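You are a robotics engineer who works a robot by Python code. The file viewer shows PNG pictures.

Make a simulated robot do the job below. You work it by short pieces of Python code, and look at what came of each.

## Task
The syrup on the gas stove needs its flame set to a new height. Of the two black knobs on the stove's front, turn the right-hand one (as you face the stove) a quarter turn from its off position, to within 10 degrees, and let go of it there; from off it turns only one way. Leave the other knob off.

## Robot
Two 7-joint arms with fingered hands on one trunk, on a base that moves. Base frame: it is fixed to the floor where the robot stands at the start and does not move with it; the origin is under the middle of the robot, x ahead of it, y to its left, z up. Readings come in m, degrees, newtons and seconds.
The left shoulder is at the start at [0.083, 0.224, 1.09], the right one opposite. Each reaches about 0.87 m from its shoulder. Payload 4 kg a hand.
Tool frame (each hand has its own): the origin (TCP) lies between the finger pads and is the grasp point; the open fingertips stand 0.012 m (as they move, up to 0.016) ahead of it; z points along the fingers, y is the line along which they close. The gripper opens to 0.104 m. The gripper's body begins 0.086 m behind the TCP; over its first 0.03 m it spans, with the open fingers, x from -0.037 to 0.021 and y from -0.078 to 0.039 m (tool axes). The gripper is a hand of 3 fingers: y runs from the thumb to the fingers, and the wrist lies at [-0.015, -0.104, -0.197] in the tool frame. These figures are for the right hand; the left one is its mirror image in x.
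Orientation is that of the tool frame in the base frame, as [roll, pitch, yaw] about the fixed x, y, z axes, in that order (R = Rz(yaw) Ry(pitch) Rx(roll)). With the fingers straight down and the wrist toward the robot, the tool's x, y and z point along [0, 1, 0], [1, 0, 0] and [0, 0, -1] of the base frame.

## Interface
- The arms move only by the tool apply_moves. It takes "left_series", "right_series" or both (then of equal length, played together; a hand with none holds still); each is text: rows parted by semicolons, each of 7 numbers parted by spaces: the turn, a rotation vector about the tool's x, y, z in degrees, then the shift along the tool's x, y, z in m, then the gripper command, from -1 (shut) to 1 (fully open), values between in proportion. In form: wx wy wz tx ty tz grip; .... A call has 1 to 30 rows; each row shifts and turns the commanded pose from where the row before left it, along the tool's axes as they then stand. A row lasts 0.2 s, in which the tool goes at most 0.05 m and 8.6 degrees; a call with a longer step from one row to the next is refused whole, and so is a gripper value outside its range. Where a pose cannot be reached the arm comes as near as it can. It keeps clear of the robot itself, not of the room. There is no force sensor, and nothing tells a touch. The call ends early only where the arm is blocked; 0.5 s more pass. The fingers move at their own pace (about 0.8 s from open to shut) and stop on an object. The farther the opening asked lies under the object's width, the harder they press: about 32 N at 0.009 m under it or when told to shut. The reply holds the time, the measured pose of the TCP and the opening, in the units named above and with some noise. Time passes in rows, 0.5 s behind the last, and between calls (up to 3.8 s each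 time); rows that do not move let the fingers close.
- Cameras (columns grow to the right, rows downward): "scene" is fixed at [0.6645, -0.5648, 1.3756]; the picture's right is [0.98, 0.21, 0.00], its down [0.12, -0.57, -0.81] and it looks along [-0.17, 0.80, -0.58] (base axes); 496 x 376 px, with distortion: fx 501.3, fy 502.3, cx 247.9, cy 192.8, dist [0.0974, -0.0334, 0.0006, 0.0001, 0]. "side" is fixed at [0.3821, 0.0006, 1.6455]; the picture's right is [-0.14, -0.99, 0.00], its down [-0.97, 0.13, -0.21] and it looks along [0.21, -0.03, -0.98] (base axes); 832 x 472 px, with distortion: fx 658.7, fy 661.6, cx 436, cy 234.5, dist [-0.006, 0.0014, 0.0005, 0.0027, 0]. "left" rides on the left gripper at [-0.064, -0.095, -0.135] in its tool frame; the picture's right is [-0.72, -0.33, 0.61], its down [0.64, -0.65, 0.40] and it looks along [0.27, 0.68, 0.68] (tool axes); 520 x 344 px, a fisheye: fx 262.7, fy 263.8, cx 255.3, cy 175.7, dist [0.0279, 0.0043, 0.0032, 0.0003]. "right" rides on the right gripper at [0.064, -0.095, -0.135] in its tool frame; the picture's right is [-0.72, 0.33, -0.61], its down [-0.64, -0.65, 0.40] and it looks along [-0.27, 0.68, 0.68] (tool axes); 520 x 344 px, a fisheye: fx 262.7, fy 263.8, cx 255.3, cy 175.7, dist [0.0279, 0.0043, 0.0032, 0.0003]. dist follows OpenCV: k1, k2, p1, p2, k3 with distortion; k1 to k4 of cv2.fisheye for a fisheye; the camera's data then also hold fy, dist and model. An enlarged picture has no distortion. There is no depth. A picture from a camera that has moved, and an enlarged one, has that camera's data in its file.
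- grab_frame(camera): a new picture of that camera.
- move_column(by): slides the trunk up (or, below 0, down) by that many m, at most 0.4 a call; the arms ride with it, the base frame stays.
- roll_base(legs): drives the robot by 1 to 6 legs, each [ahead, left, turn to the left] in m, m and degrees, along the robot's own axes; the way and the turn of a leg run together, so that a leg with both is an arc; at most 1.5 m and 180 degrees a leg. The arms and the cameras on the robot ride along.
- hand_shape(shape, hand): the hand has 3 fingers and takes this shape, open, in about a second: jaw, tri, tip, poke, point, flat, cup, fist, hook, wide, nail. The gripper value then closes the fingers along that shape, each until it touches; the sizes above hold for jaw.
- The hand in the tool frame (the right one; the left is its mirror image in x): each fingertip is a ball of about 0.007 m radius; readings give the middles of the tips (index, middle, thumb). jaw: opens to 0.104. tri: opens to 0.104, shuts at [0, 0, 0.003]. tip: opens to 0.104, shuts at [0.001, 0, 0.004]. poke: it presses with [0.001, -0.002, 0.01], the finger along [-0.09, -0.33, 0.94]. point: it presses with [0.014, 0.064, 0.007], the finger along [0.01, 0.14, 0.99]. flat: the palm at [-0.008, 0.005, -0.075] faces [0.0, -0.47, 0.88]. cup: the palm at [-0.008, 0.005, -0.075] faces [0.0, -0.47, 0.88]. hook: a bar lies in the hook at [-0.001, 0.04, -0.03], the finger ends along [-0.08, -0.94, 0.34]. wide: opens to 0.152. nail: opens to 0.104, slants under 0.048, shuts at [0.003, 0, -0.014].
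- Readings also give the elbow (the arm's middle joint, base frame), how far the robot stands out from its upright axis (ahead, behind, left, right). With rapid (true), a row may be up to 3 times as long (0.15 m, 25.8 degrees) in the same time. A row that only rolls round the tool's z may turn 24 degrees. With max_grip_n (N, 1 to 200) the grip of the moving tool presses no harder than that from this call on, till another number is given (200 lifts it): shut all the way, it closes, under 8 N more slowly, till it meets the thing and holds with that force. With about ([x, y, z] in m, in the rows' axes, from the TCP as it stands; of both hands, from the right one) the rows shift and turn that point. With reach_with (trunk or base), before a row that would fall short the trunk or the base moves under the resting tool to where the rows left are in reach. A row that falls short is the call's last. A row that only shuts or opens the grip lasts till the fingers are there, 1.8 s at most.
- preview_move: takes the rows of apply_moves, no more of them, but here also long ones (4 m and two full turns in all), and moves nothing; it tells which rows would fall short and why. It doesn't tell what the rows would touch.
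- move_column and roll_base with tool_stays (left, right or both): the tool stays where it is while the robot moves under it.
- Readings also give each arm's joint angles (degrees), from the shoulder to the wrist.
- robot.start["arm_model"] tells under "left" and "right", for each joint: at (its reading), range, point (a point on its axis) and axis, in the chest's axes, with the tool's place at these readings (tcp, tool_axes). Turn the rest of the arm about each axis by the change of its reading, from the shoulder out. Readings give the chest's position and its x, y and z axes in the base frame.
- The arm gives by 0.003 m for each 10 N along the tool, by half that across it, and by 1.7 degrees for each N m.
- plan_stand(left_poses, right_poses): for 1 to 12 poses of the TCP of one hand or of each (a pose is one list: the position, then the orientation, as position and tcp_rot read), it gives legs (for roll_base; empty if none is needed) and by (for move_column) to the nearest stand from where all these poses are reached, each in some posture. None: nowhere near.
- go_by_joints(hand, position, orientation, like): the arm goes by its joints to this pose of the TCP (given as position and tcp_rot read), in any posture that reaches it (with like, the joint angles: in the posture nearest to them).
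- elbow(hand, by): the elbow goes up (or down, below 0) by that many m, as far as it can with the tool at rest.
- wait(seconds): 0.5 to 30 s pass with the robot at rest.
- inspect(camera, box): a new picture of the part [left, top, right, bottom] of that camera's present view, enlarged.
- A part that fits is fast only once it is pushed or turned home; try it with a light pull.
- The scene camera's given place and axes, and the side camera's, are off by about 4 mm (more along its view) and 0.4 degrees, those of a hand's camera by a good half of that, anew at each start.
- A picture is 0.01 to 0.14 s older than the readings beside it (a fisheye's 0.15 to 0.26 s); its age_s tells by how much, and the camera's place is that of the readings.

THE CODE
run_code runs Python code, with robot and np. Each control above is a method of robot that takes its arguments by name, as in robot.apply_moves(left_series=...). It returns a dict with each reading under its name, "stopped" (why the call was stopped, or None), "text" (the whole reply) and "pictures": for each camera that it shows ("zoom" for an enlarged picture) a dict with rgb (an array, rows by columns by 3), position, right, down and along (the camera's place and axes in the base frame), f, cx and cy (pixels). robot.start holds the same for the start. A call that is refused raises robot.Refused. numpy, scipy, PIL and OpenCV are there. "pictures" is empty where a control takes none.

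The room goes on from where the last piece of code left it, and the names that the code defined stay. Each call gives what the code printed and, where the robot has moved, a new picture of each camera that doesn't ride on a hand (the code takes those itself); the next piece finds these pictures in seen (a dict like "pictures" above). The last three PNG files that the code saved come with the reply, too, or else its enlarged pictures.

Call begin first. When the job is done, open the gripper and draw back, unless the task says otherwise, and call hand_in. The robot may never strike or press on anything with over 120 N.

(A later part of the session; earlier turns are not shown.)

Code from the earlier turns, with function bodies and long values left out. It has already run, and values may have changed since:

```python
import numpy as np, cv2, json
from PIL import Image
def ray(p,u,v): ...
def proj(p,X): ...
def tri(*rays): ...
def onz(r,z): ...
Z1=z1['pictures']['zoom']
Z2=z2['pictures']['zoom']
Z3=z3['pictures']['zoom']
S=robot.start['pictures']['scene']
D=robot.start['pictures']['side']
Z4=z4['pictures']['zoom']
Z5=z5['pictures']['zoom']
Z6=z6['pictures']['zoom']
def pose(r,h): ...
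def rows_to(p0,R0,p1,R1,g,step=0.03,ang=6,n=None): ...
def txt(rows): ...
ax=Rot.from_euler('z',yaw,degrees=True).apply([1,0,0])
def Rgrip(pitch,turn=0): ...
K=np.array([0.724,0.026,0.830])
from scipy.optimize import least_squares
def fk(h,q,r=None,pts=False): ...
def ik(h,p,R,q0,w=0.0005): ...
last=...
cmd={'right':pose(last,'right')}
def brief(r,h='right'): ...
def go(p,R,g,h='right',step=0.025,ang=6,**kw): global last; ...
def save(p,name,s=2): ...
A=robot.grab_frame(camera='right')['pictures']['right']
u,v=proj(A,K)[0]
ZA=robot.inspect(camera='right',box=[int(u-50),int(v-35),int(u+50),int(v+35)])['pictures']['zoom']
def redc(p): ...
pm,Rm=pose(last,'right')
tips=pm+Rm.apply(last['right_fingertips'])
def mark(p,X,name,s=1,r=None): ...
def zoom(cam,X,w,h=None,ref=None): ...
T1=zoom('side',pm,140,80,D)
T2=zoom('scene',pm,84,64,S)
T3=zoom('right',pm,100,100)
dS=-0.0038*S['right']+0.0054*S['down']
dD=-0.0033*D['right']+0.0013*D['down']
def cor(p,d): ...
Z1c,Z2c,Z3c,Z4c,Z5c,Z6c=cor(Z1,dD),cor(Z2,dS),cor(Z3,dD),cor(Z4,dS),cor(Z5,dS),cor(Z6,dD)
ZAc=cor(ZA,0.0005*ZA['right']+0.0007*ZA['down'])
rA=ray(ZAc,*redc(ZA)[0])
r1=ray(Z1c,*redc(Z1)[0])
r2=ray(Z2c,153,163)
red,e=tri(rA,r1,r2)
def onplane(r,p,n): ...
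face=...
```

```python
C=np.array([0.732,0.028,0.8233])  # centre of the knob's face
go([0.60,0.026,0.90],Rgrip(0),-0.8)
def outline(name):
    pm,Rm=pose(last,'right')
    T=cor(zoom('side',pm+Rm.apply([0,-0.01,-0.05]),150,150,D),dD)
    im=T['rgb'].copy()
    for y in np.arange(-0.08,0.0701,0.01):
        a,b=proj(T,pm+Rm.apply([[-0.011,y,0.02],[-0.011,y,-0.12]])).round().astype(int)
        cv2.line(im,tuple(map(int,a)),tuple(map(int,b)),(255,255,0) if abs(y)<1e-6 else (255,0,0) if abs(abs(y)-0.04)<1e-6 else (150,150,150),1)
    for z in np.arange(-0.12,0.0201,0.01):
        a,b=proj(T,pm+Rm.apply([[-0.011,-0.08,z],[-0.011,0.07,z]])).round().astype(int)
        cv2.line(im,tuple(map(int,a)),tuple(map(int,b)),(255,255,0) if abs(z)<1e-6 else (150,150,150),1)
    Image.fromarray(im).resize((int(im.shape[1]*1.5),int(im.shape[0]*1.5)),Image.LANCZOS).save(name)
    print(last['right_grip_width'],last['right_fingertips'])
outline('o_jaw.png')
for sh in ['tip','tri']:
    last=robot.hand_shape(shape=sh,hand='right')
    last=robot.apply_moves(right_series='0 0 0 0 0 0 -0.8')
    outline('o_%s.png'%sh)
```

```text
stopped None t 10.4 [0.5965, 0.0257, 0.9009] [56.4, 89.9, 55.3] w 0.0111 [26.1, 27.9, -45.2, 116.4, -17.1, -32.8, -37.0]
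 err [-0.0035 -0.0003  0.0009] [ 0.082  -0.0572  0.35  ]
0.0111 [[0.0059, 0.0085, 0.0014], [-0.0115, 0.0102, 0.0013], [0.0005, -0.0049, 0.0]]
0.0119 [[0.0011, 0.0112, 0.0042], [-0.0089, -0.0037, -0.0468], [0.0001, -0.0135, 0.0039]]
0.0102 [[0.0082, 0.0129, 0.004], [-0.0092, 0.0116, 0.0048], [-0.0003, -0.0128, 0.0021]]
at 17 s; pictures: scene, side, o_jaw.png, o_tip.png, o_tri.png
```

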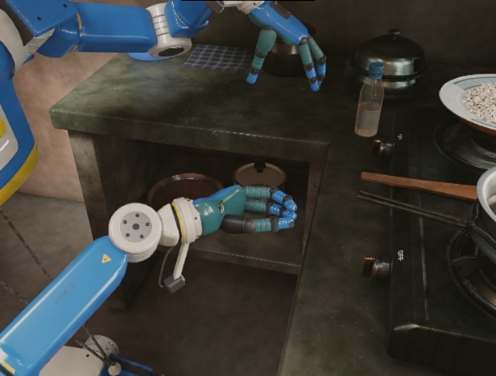

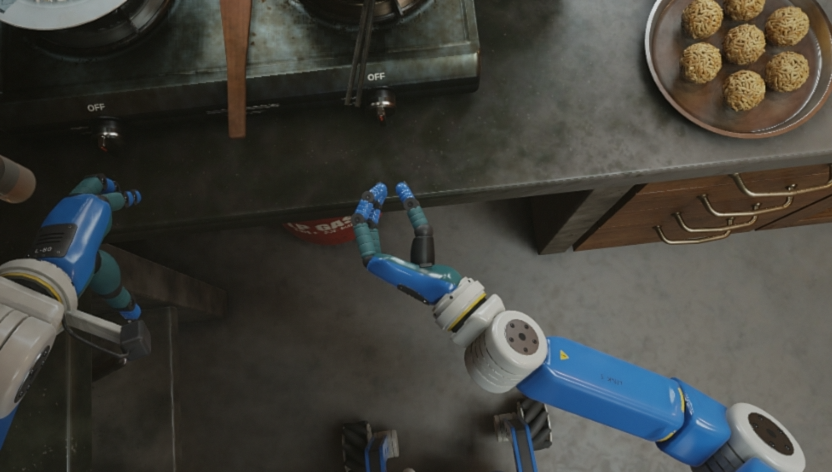

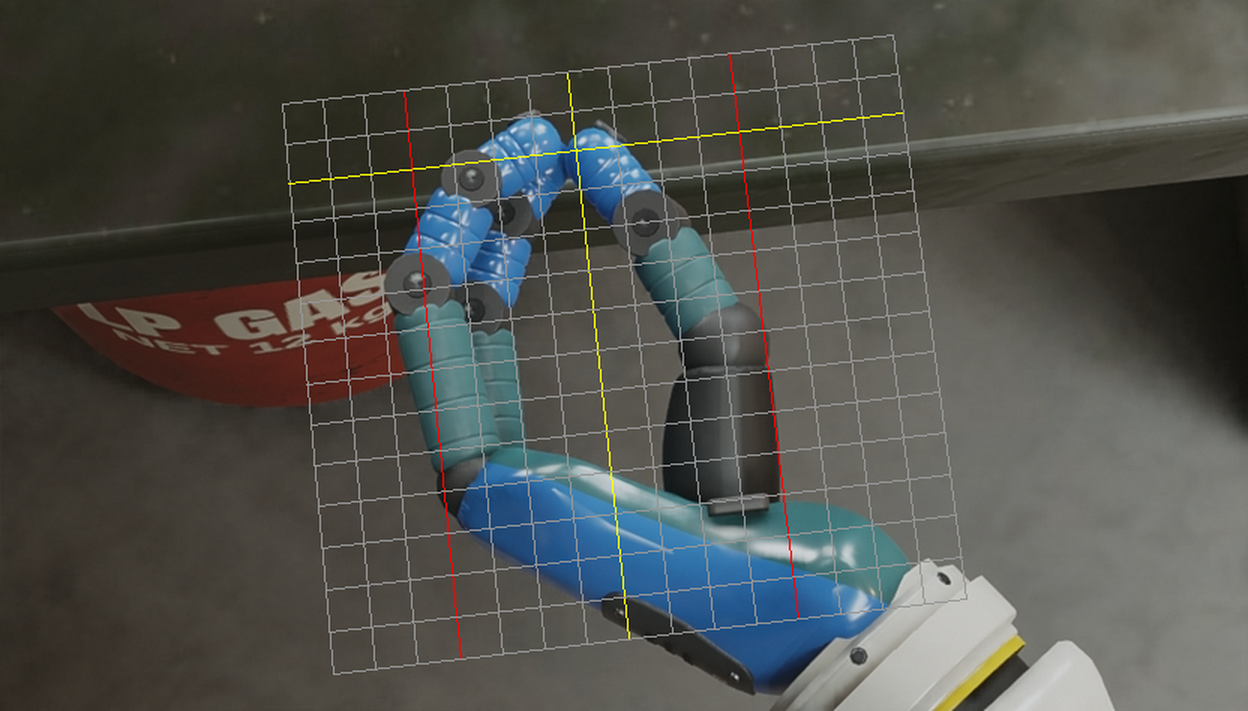

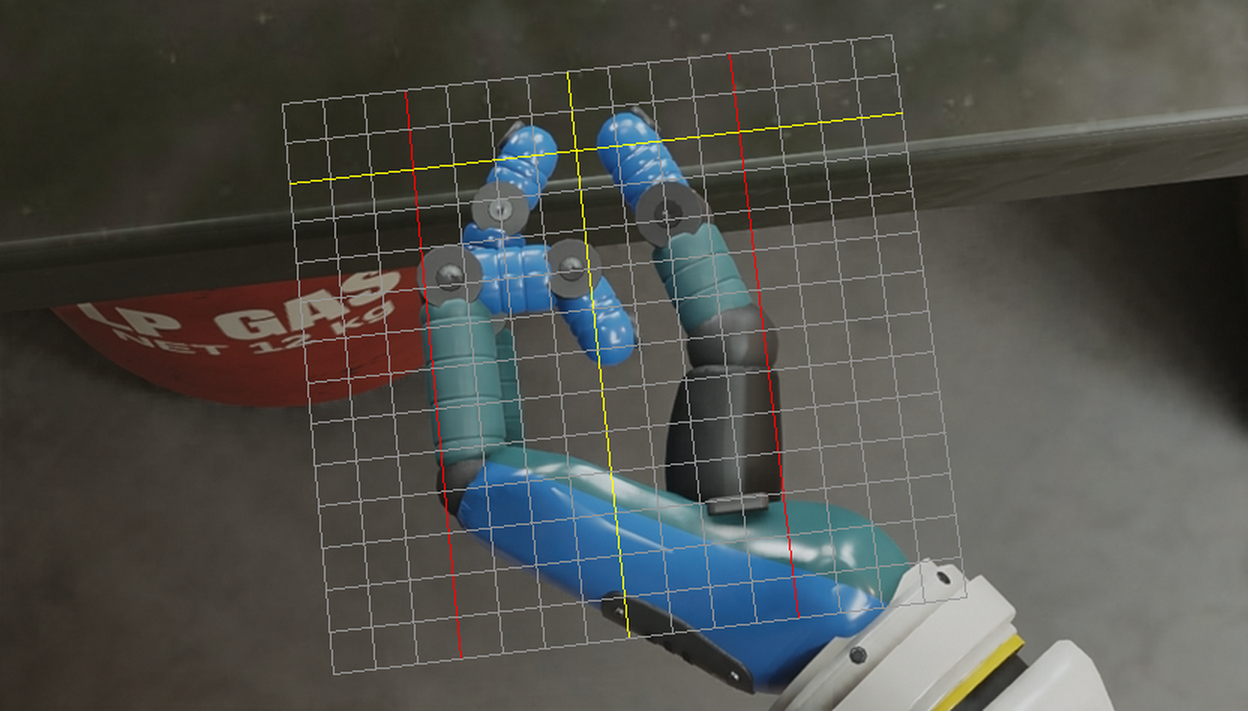

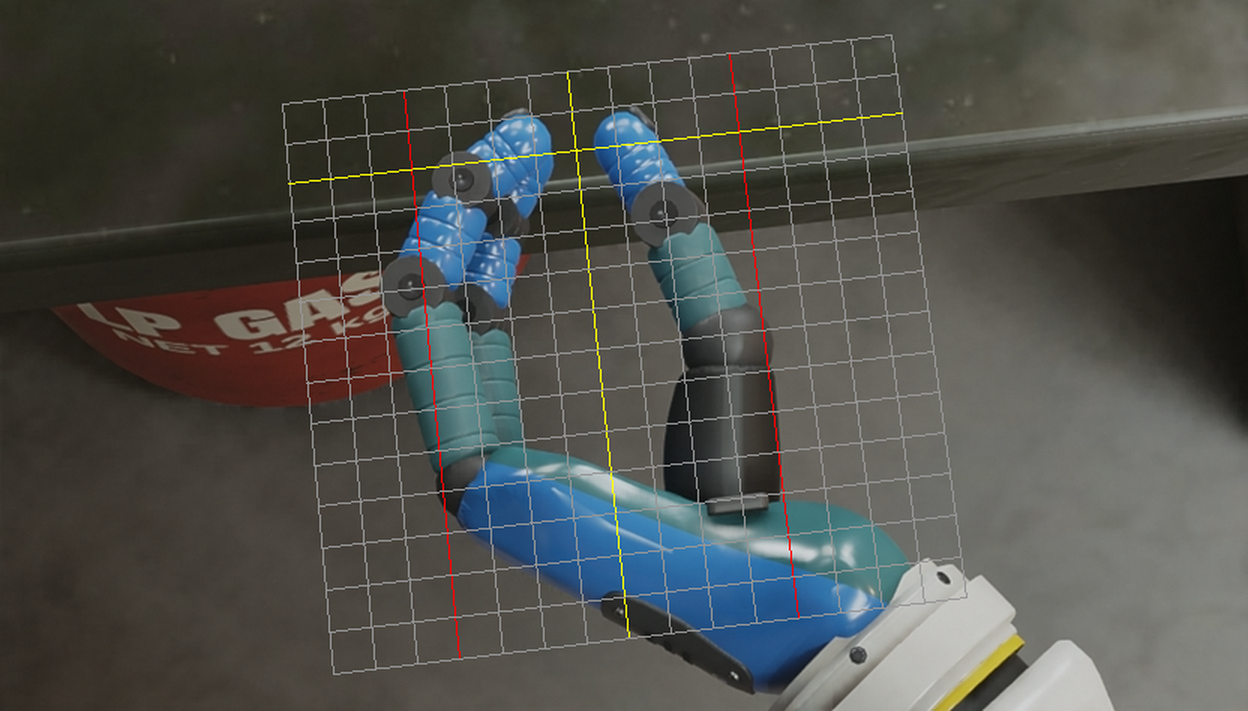

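```python
lf=np.cross([0,0,1],ax);up=np.array([0,0,1.])
def ring(d,r,n=60): 
    t=np.linspace(0,2*np.pi,n);return C+ax*d+r*(np.outer(np.cos(t),lf)+np.outer(np.sin(t),up))
def over(p,curves,name,s=1):
    im=cv2.resize(p['rgb'],None,fx=s,fy=s,interpolation=cv2.INTER_CUBIC)
    im=(255*(im/255.)**0.7).astype(np.uint8)
    for X,col in curves:
        cv2.polylines(im,[((proj(p,X)+.5)*s-.5).round().astype(np.int32)],False,col,1)
    Image.fromarray(im).save(name)
cur=[(ring(0,0.0193),(0,255,0)),(ring(0.004,0.022),(255,255,0)),(ring(0.026,0.025),(0,255,255))]
over(Z2c,cur,'k2.png',2);over(Z1c,cur,'k1.png');over(ZAc,cur,'ka.png',2)
```

```text
at 17 s; pictures: k2.png, k1.png, ka.png
```

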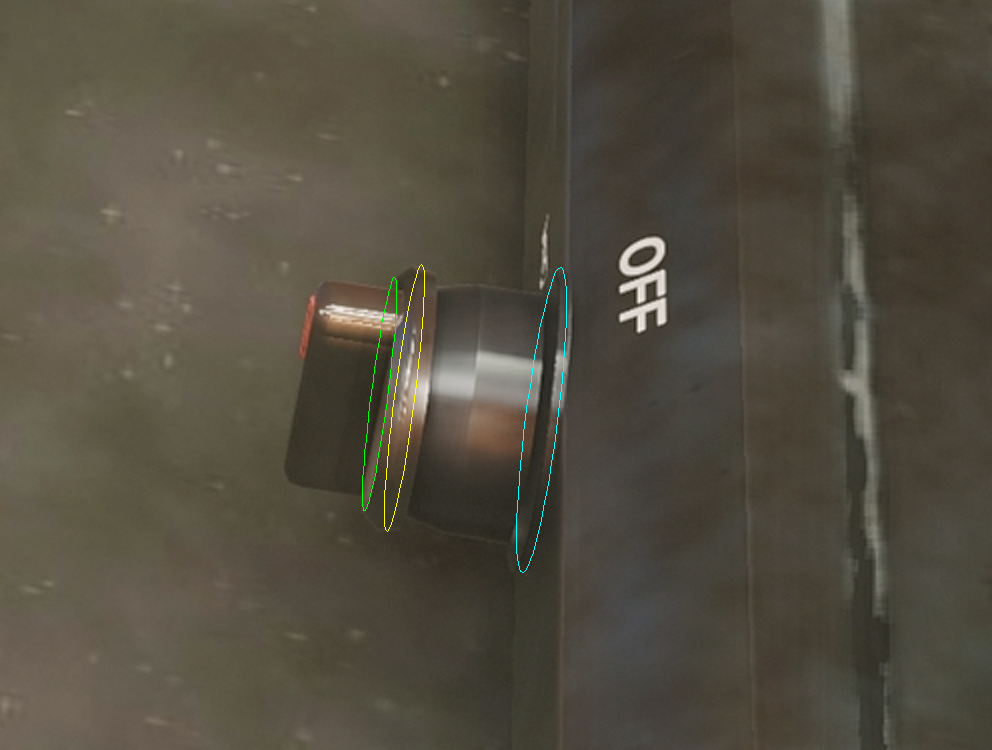

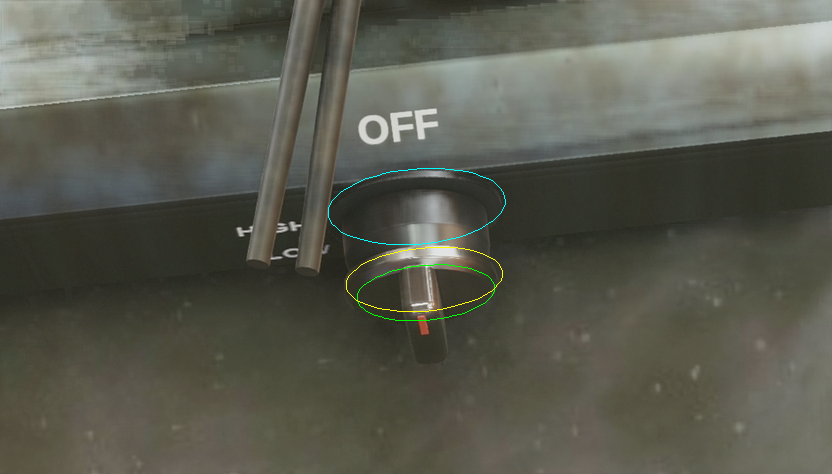

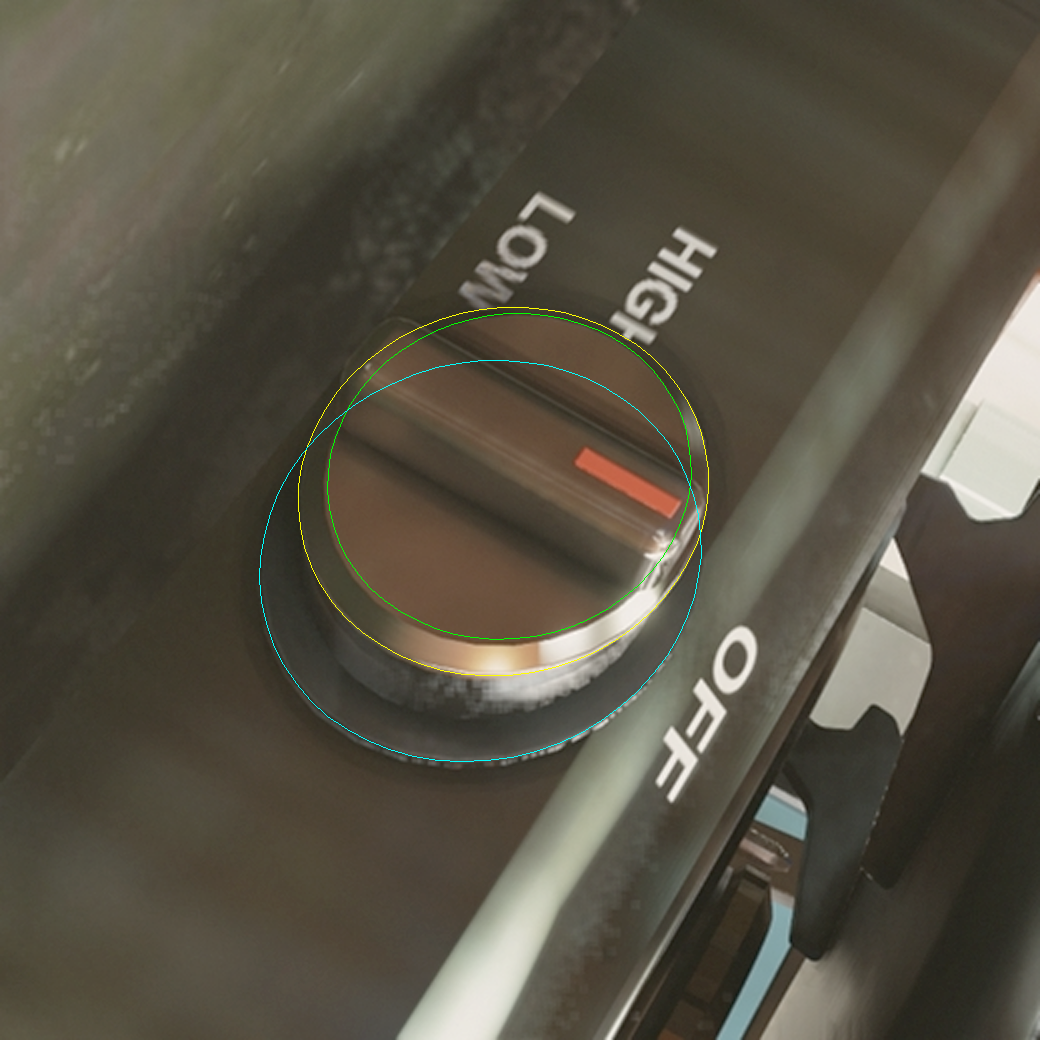

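```python
C=np.array([0.732,0.0283,0.8233])
G=C+ax*0.0105
PITCH=22
off=np.array([0,0,0.0035])
def gp(roll,back=0):
    R=Rgrip(PITCH,roll);return G-ax*back-R.apply(off),R
def settle(p,R,g,n=2,tol=0.0008):
    global last
    for i in range(n):
        pm,Rm=pose(last,'right')
        if np.linalg.norm(pm-p)<tol and (Rm.inv()*R).magnitude()<np.radians(0.6): break
        last=robot.apply_moves(right_series=txt(rows_to(pm,Rm,p,R,g,0.01,3)))
    cmd['right']=(np.array(p),R);brief(last)
    pm,Rm=pose(last,'right');print(' err',pm-p,np.degrees((Rm*R.inv()).as_rotvec()))
GO=0.16
p,R=gp(-5,0.09);go(p+[0,0,0.02],R,GO)
p,R=gp(-5,0.04);go(p,R,GO,step=0.015);settle(p,R,GO)
print(last['right_fingertips'])
def look(tag,cams=('side','scene','right')):
    out={}
    pm,Rm=pose(last,'right')
    if 'side' in cams: out['side']=cor(zoom('side',C-ax*0.02,150,110,D),dD);Image.fromarray(out['side']['rgb']).save(tag+'_side.png')
    if 'scene' in cams: out['scene']=cor(zoom('scene',C-ax*0.03,130,100,S),dS);save(out['scene'],tag+'_scene.png')
    if 'right' in cams:
        Z=zoom('right',C,130,130);out['right']=cor(Z,0.0005*Z['right']+0.0007*Z['down']);over(out['right'],[(ring(0,0.0193),(0,255,0))],tag+'_right.png',2)
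    return out
L=look('pre')
```

```text
stopped None t 18.1 [0.6475, 0.0294, 0.8475] [166.9, 67.4, 166.7] w 0.0592 [37.7, 30.8, -47.6, 104.2, 9.5, -34.1, -31.8]
 err [-0.0018 -0.0009  0.0029] [-0.0016  0.0688  0.281 ]
stopped None t 19.4 [0.6961, 0.0303, 0.8268] [167.2, 67.4, 166.9] w 0.0592 [42.6, 28.9, -49.5, 91.3, 12.6, -25.8, -33.0]
 err [-0.0032  0.0013  0.0022] [-0.1137  0.0954  0.204 ]
stopped None t 20.6 [0.6979, 0.029, 0.8235] [166.8, 67.7, 166.2] w 0.0592 [42.0, 28.2, -49.0, 90.9, 11.4, -25.7, -32.9]
 err [-0.0014 -0.     -0.0011] [-0.0352 -0.2318 -0.1266]
[[0.0087, 0.0362, 0.0047], [-0.0094, 0.0366, 0.0037], [-0.0006, -0.0384, 0.003]]
at 21 s; pictures: scene, side, pre_side.png, pre_scene.png, pre_right.png
```

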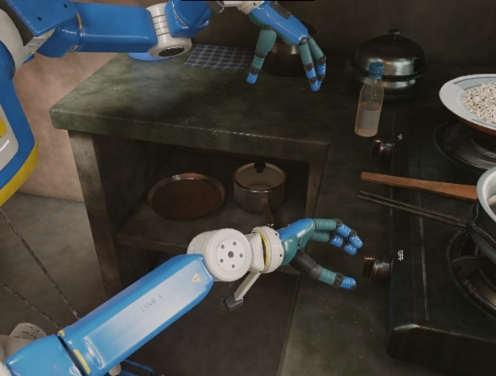

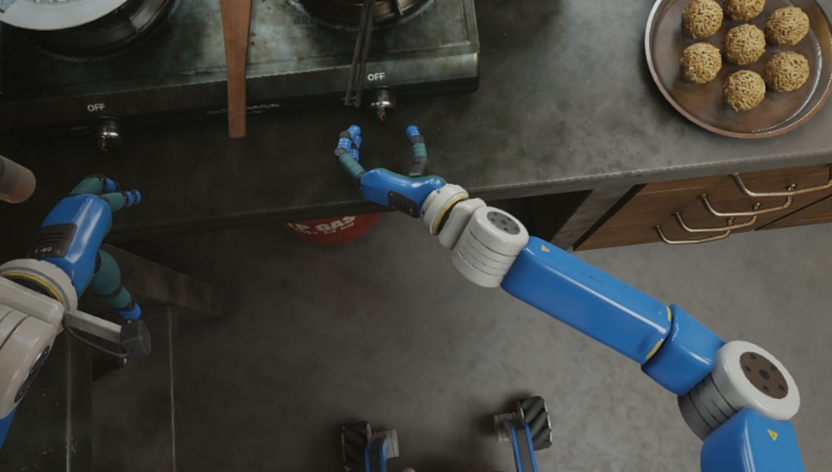

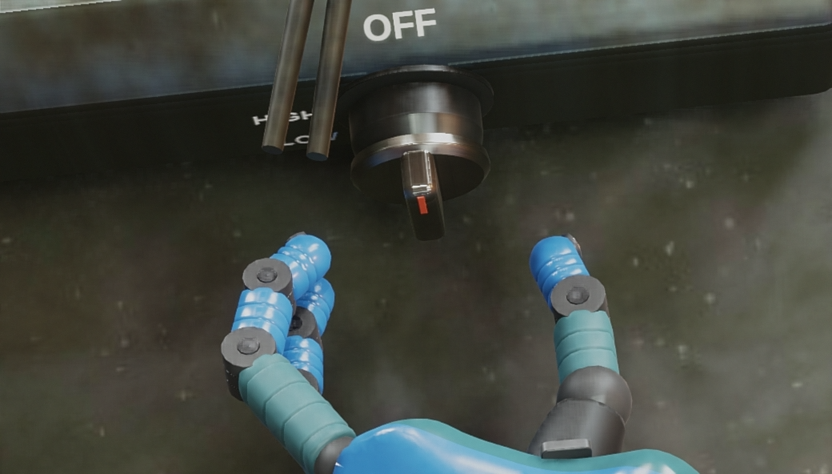

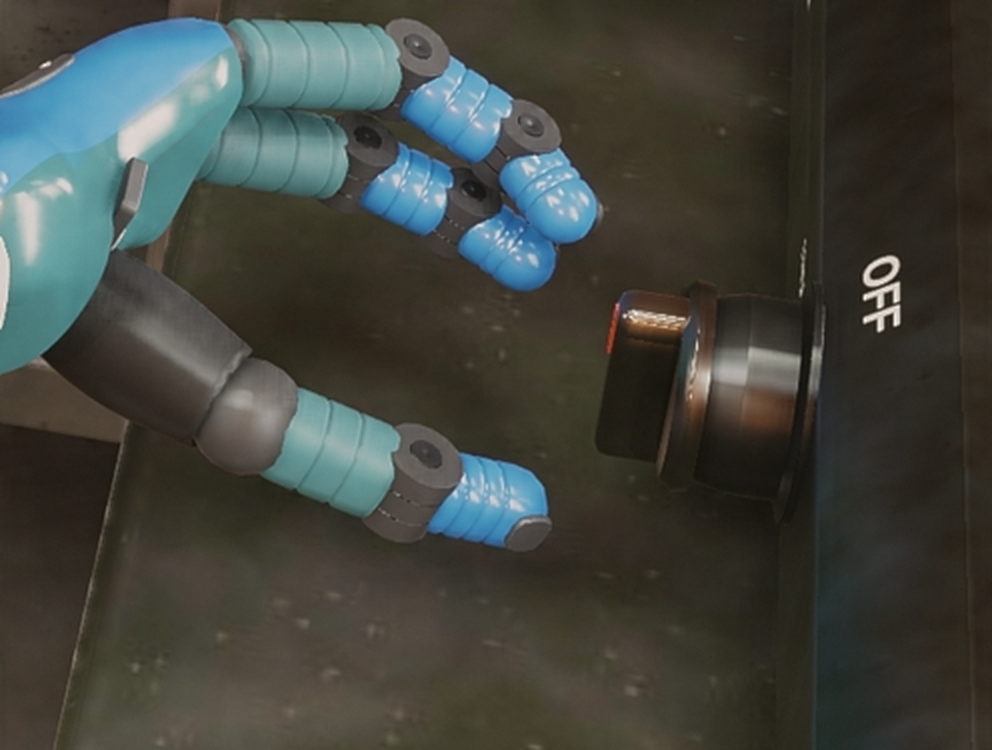

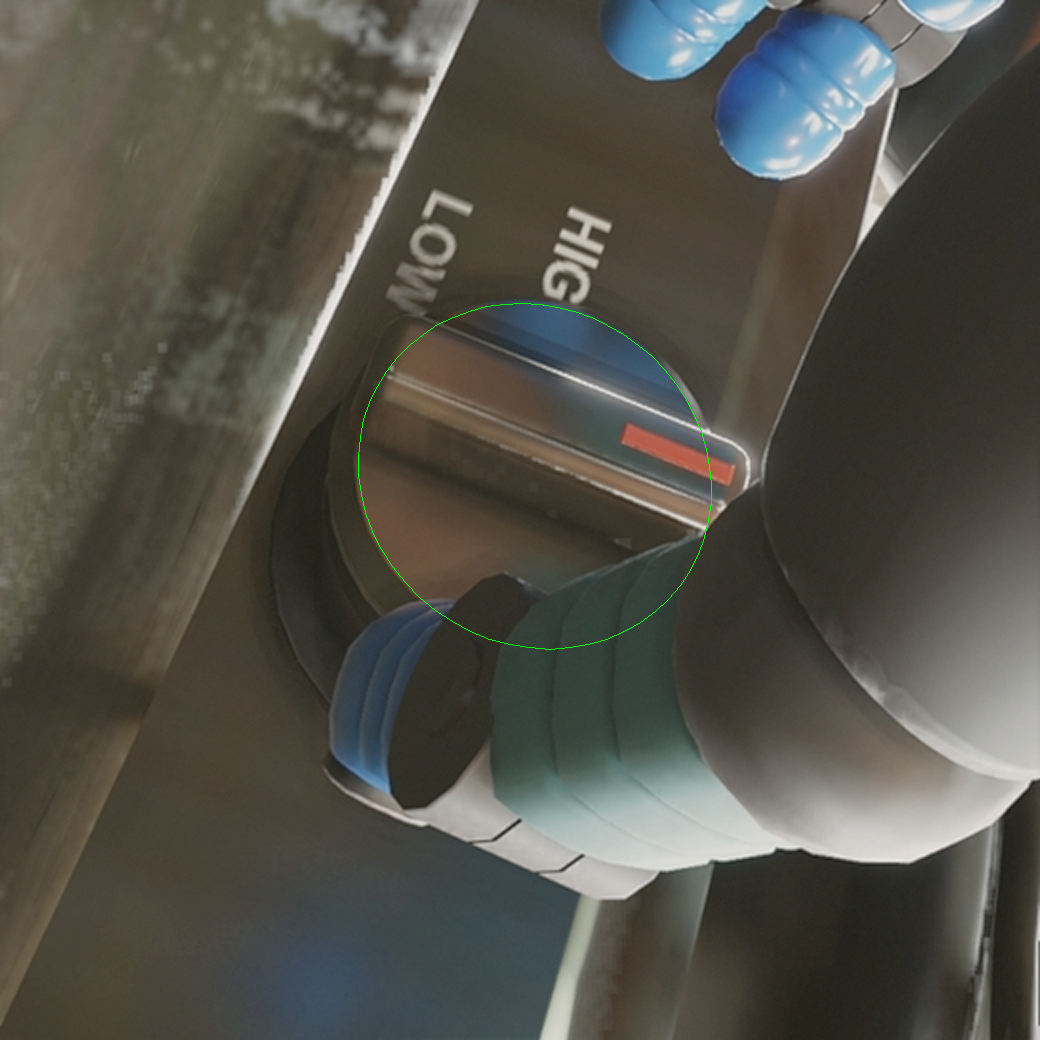

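```python
p,R=gp(-5,0.003);go(p,R,GO,step=0.008)
p,R=gp(-5,0);settle(p,R,GO)
L=look('at')
print(L['right']['position'])
```

```text
stopped None t 22.0 [0.7363, 0.0279, 0.8261] [166.6, 67.9, 165.9] w 0.0592 [47.7, 27.6, -51.2, 81.8, 15.8, -20.6, -33.4]
 err [ 0.     -0.0002  0.0015] [-0.0101 -0.444  -0.2415]
stopped None t 23.3 [0.74, 0.0293, 0.8259] [167.0, 67.7, 166.9] w 0.0592 [48.8, 27.6, -52.3, 80.4, 17.1, -19.4, -33.6]
 err [0.0008 0.0013 0.0013] [-0.108  -0.2143  0.3885]
[ 0.5878 -0.0608  0.8083]
at 23 s; pictures: scene, side, at_side.png, at_scene.png, at_right.png
```

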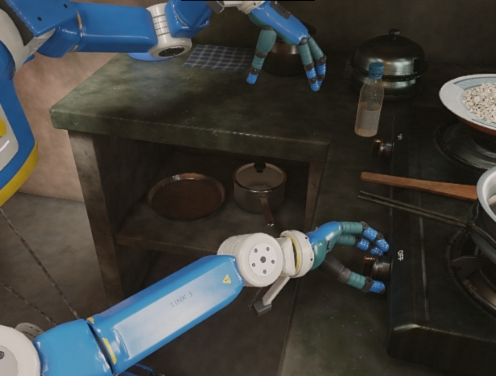

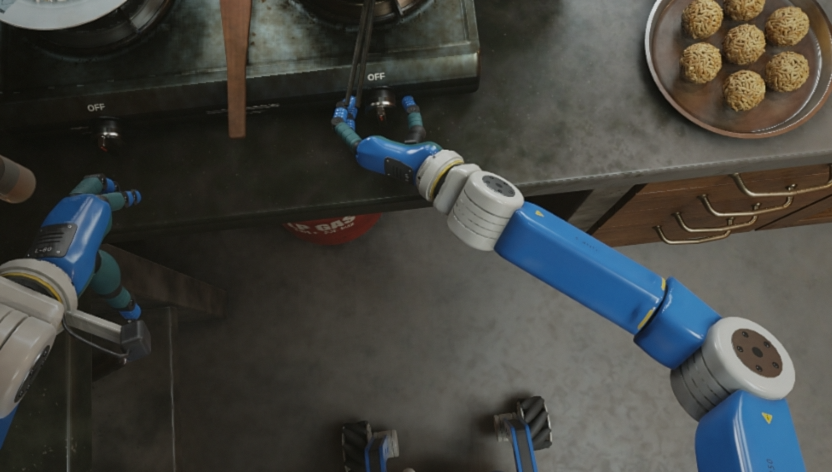

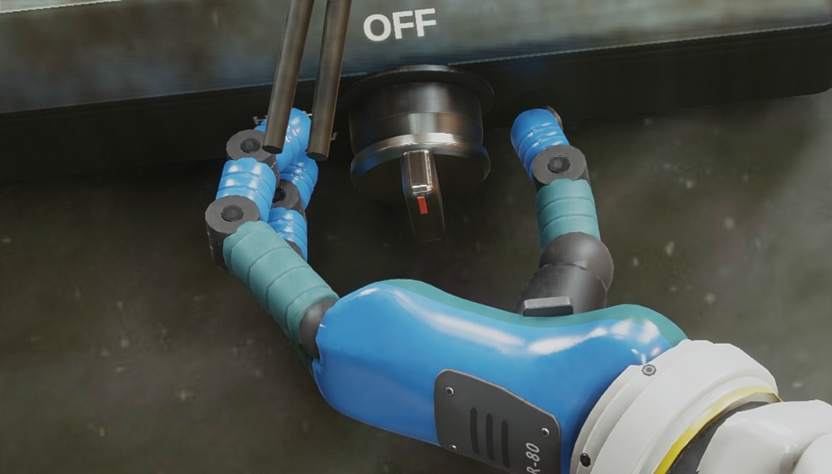

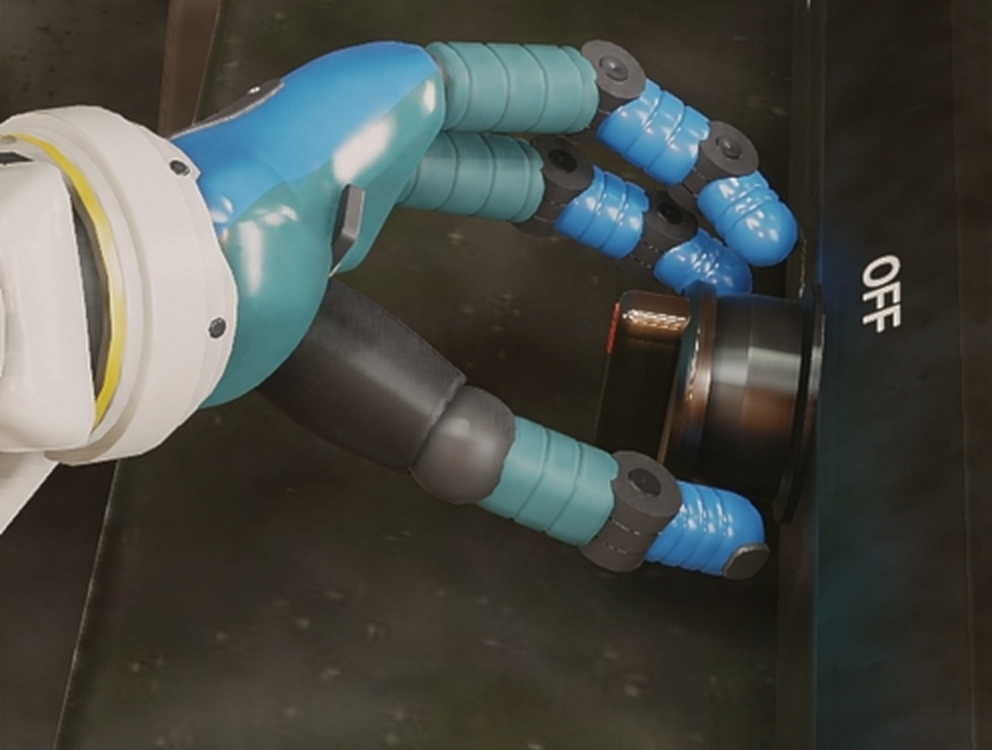

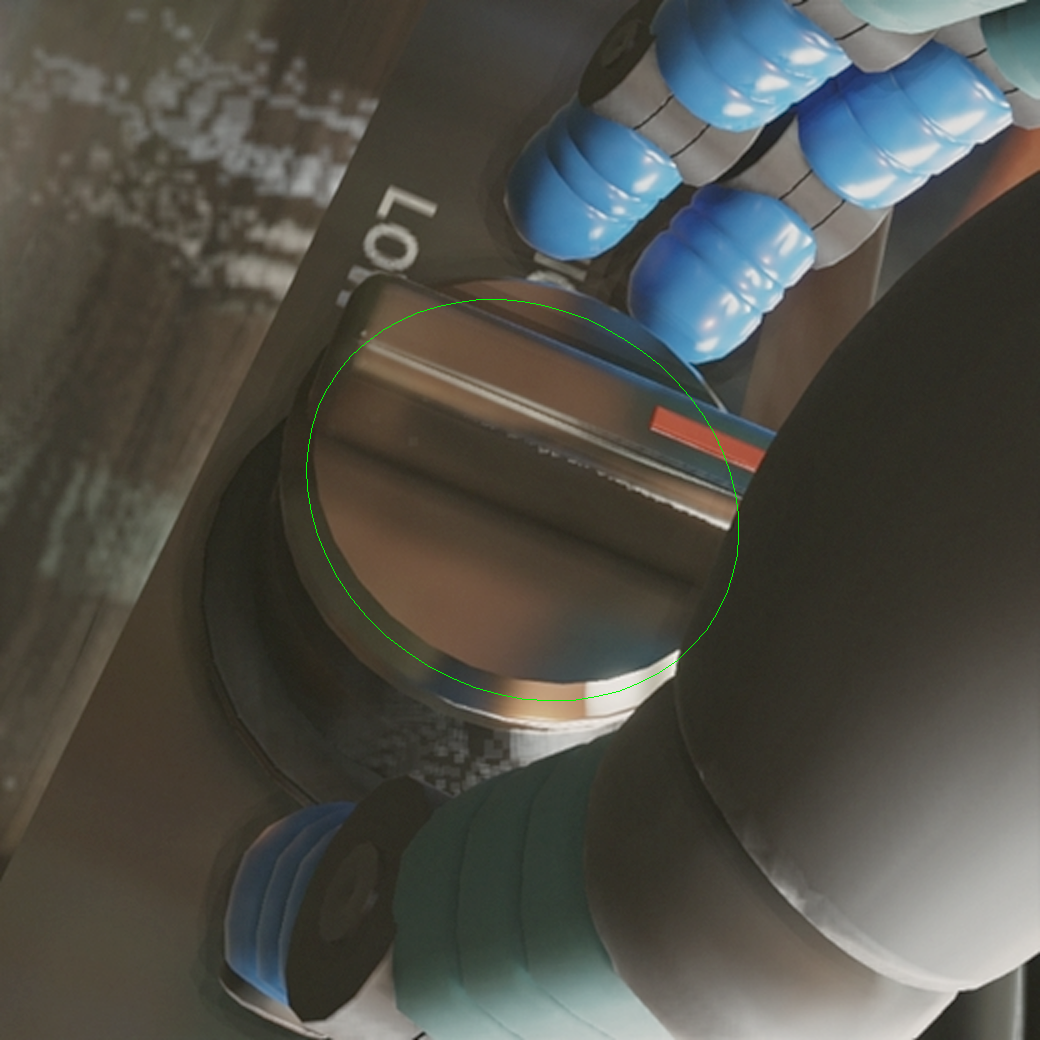

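```python
last=robot.apply_moves(right_series='0 0 0 0 0 0 -0.05; 0 0 0 0 0 0 -0.2; 0 0 0 0 0 0 -1; 0 0 0 0 0 0 -1',max_grip_n=20);brief(last);print(last['right_fingertips'])
axt=Rgrip(PITCH,0).inv().apply(ax)
def roll_now():
    pm,Rm=pose(last,'right');return -np.degrees((Rm*Rgrip(PITCH,0).inv()).as_rotvec()@ax)
def turn(deg,g,step=3):
    global last
    n=int(np.ceil(abs(deg)/step));w=-axt*deg/n
    last=robot.apply_moves(right_series=txt([list(w)+[0,0,0,g]]*n),about=off.tolist())
    brief(last);print('roll',roll_now(),last['right_fingertips'])
def knob_angle(Z):
    c=redc(Z)[0];X=onplane(ray(Z,*c),C-ax*0.0135,ax)-C
    m=redc(Z)[2];ys,xs=np.nonzero(m);k=max(1,len(xs)//300)
    P=np.array([onplane(ray(Z,u,v),C-ax*0.0135,ax)-C for u,v in zip(xs[::k],ys[::k])]);P=np.c_[P@lf,P@up]
    w,V=np.linalg.eigh(np.cov(P.T));d=V[:,1]*np.sign(V[:,1]@P.mean(0))
    return dict(by_place=round(np.degrees(np.arctan2(X@lf,X@up)),1),r=round(np.hypot(X@lf,X@up),4),by_dir=round(np.degrees(np.arctan2(*d)),1),n=len(xs))
print('off reference',knob_angle(ZAc),knob_angle(Z1c))
print('roll',roll_now())
turn(15,-1,2.5)
L=look('t15')
for k in L:
    try: print(k,knob_angle(L[k]))
    except Exception as e: print(k,e)
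```

```text
stopped None t 24.9 [0.7399, 0.0279, 0.8241] [167.0, 67.7, 166.9] w 0.0345 [48.8, 27.7, -52.3, 80.2, 17.1, -19.1, -33.7]
[[0.0085, 0.0234, 0.0032], [-0.0083, 0.0236, 0.0029], [0.0005, -0.0237, 0.0027]]
off reference {'by_place': np.float64(-3.5), 'r': np.float64(0.0122), 'by_dir': np.float64(0.5), 'n': 485} {'by_place': np.float64(5.7), 'r': np.float64(0.01), 'by_dir': np.float64(0.4), 'n': 101}
roll -4.897418101612883
stopped None t 26.5 [0.7399, 0.0281, 0.8242] [-154.4, 66.1, -157.5] w 0.0339 [56.6, 29.3, -60.2, 81.1, 20.7, -30.6, -38.0]
roll 10.081323098889177 [[0.0085, 0.0234, 0.0032], [-0.0087, 0.0229, 0.0022], [0.0011, -0.024, 0.0021]]
side {'by_place': np.float64(22.3), 'r': np.float64(0.0107), 'by_dir': np.float64(15.0), 'n': 82}
scene attempt to get argmax of an empty sequence
right {'by_place': np.float64(17.4), 'r': np.float64(0.0119), 'by_dir': np.float64(15.1), 'n': 419}
at 26 s; pictures: scene, side, t15_side.png, t15_scene.png, t15_right.png
```

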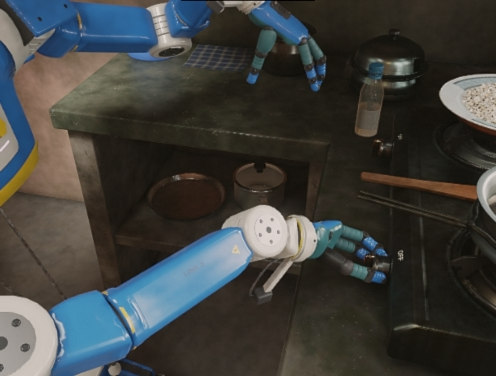

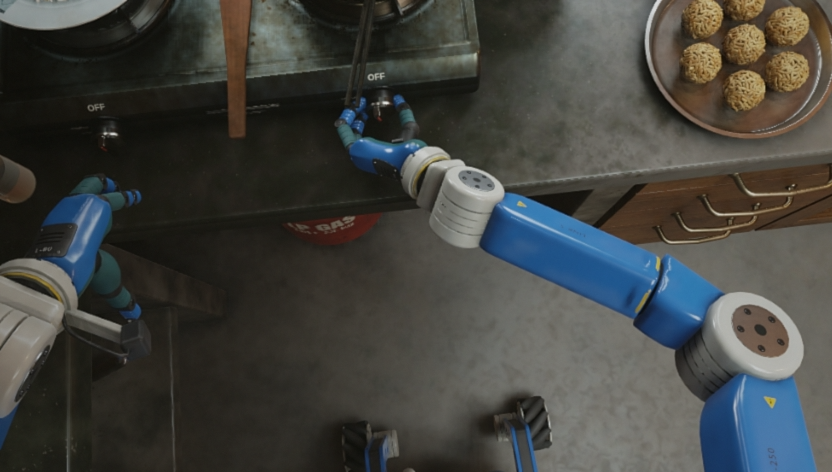

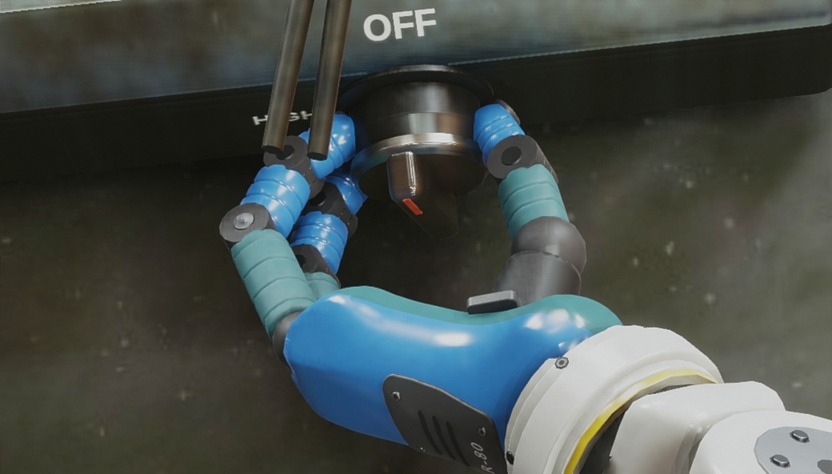

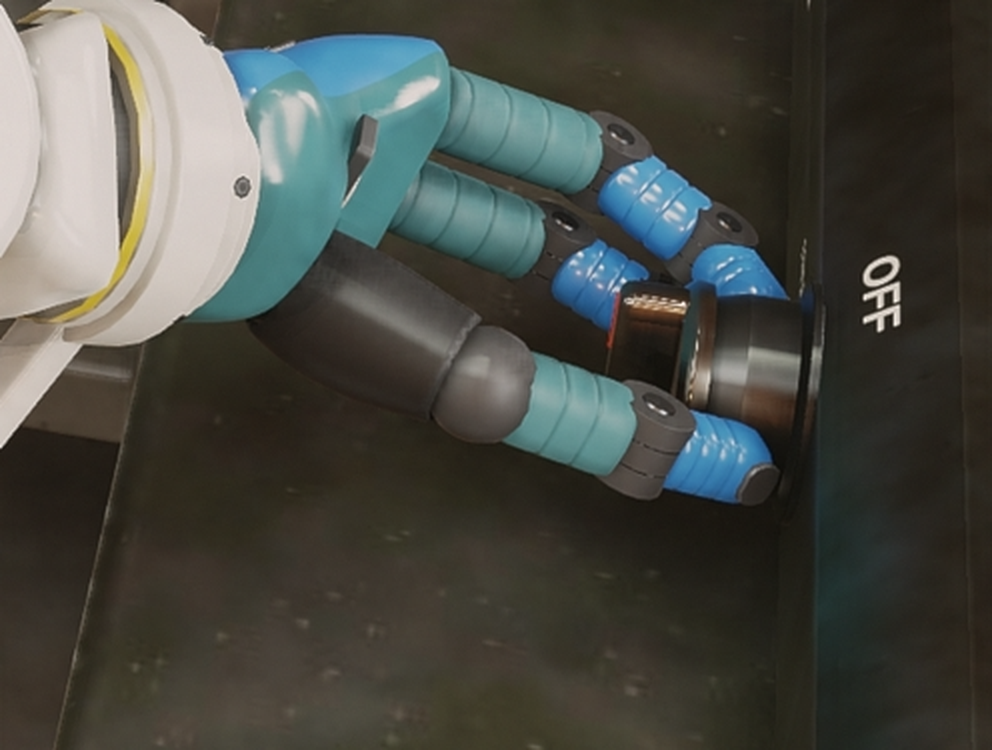

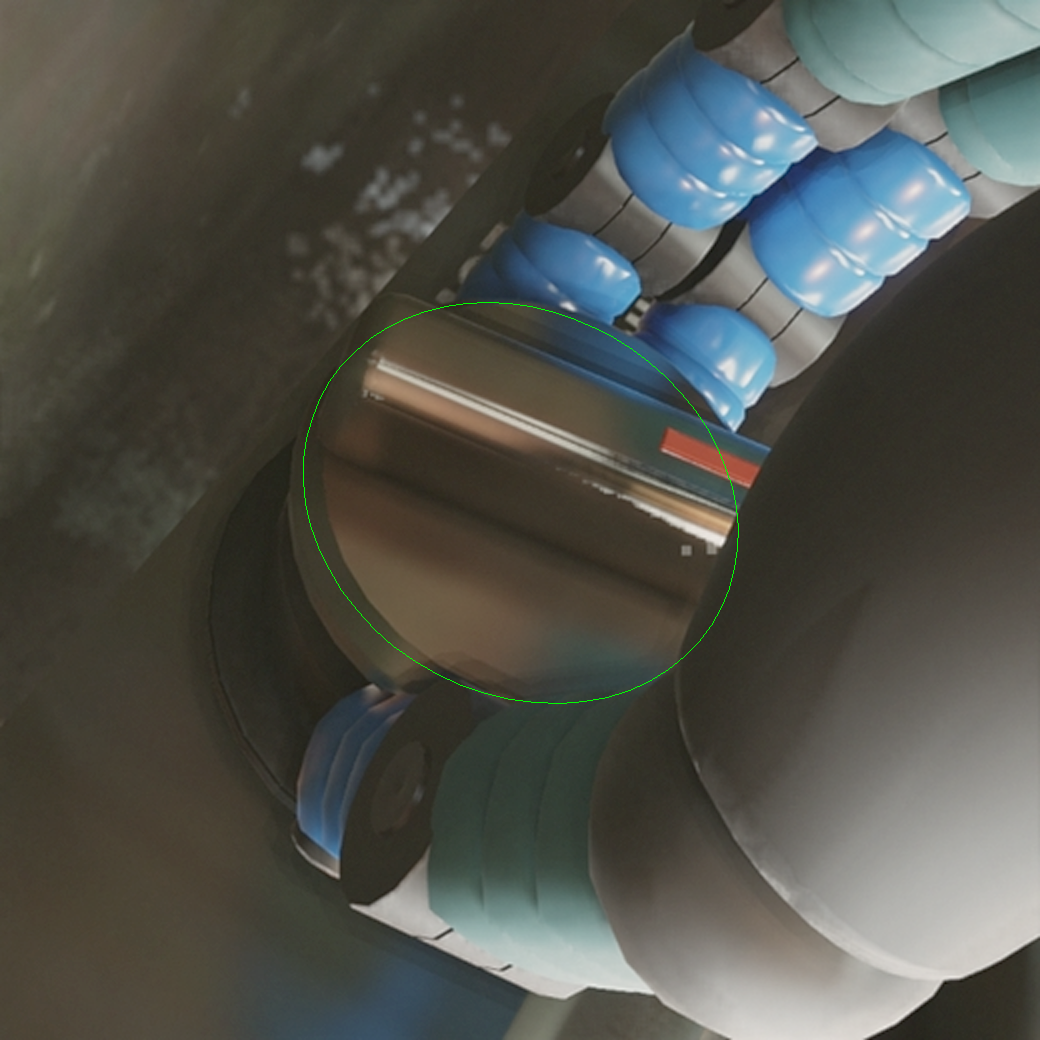

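```python
turn(30,-1,3)
L=look('t45')
def angs(L):
    for k in L:
        try: print(k,knob_angle(L[k]))
        except Exception as e: print(k,'mark not seen')
angs(L)
```

```text
stopped None t 28.8 [0.7409, 0.0282, 0.8252] [-114.0, 45.5, -123.1] w 0.0339 [69.1, 24.6, -71.1, 76.3, 28.2, -51.5, -52.4]
roll 39.81441601345267 [[0.0085, 0.0234, 0.0032], [-0.0087, 0.0229, 0.0022], [0.0011, -0.024, 0.0021]]
code14:15: RuntimeWarning: Degrees of freedom <= 0 for slice
  w,V=np.linalg.eigh(np.cov(P.T));d=V[:,1]*np.sign(V[:,1]@P.mean(0))
numpy/lib/_function_base_impl.py:2914: RuntimeWarning: divide by zero encountered in divide
  c *= np.true_divide(1, fact)
numpy/lib/_function_base_impl.py:2914: RuntimeWarning: invalid value encountered in multiply
  c *= np.true_divide(1, fact)
side {'by_place': np.float64(49.5), 'r': np.float64(0.0165), 'by_dir': np.float64(nan), 'n': 1}
scene mark not seen
right {'by_place': np.float64(38.8), 'r': np.float64(0.0136), 'by_dir': np.float64(40.8), 'n': 17}
at 29 s; pictures: scene, side, t45_side.png, t45_scene.png, t45_right.png
```

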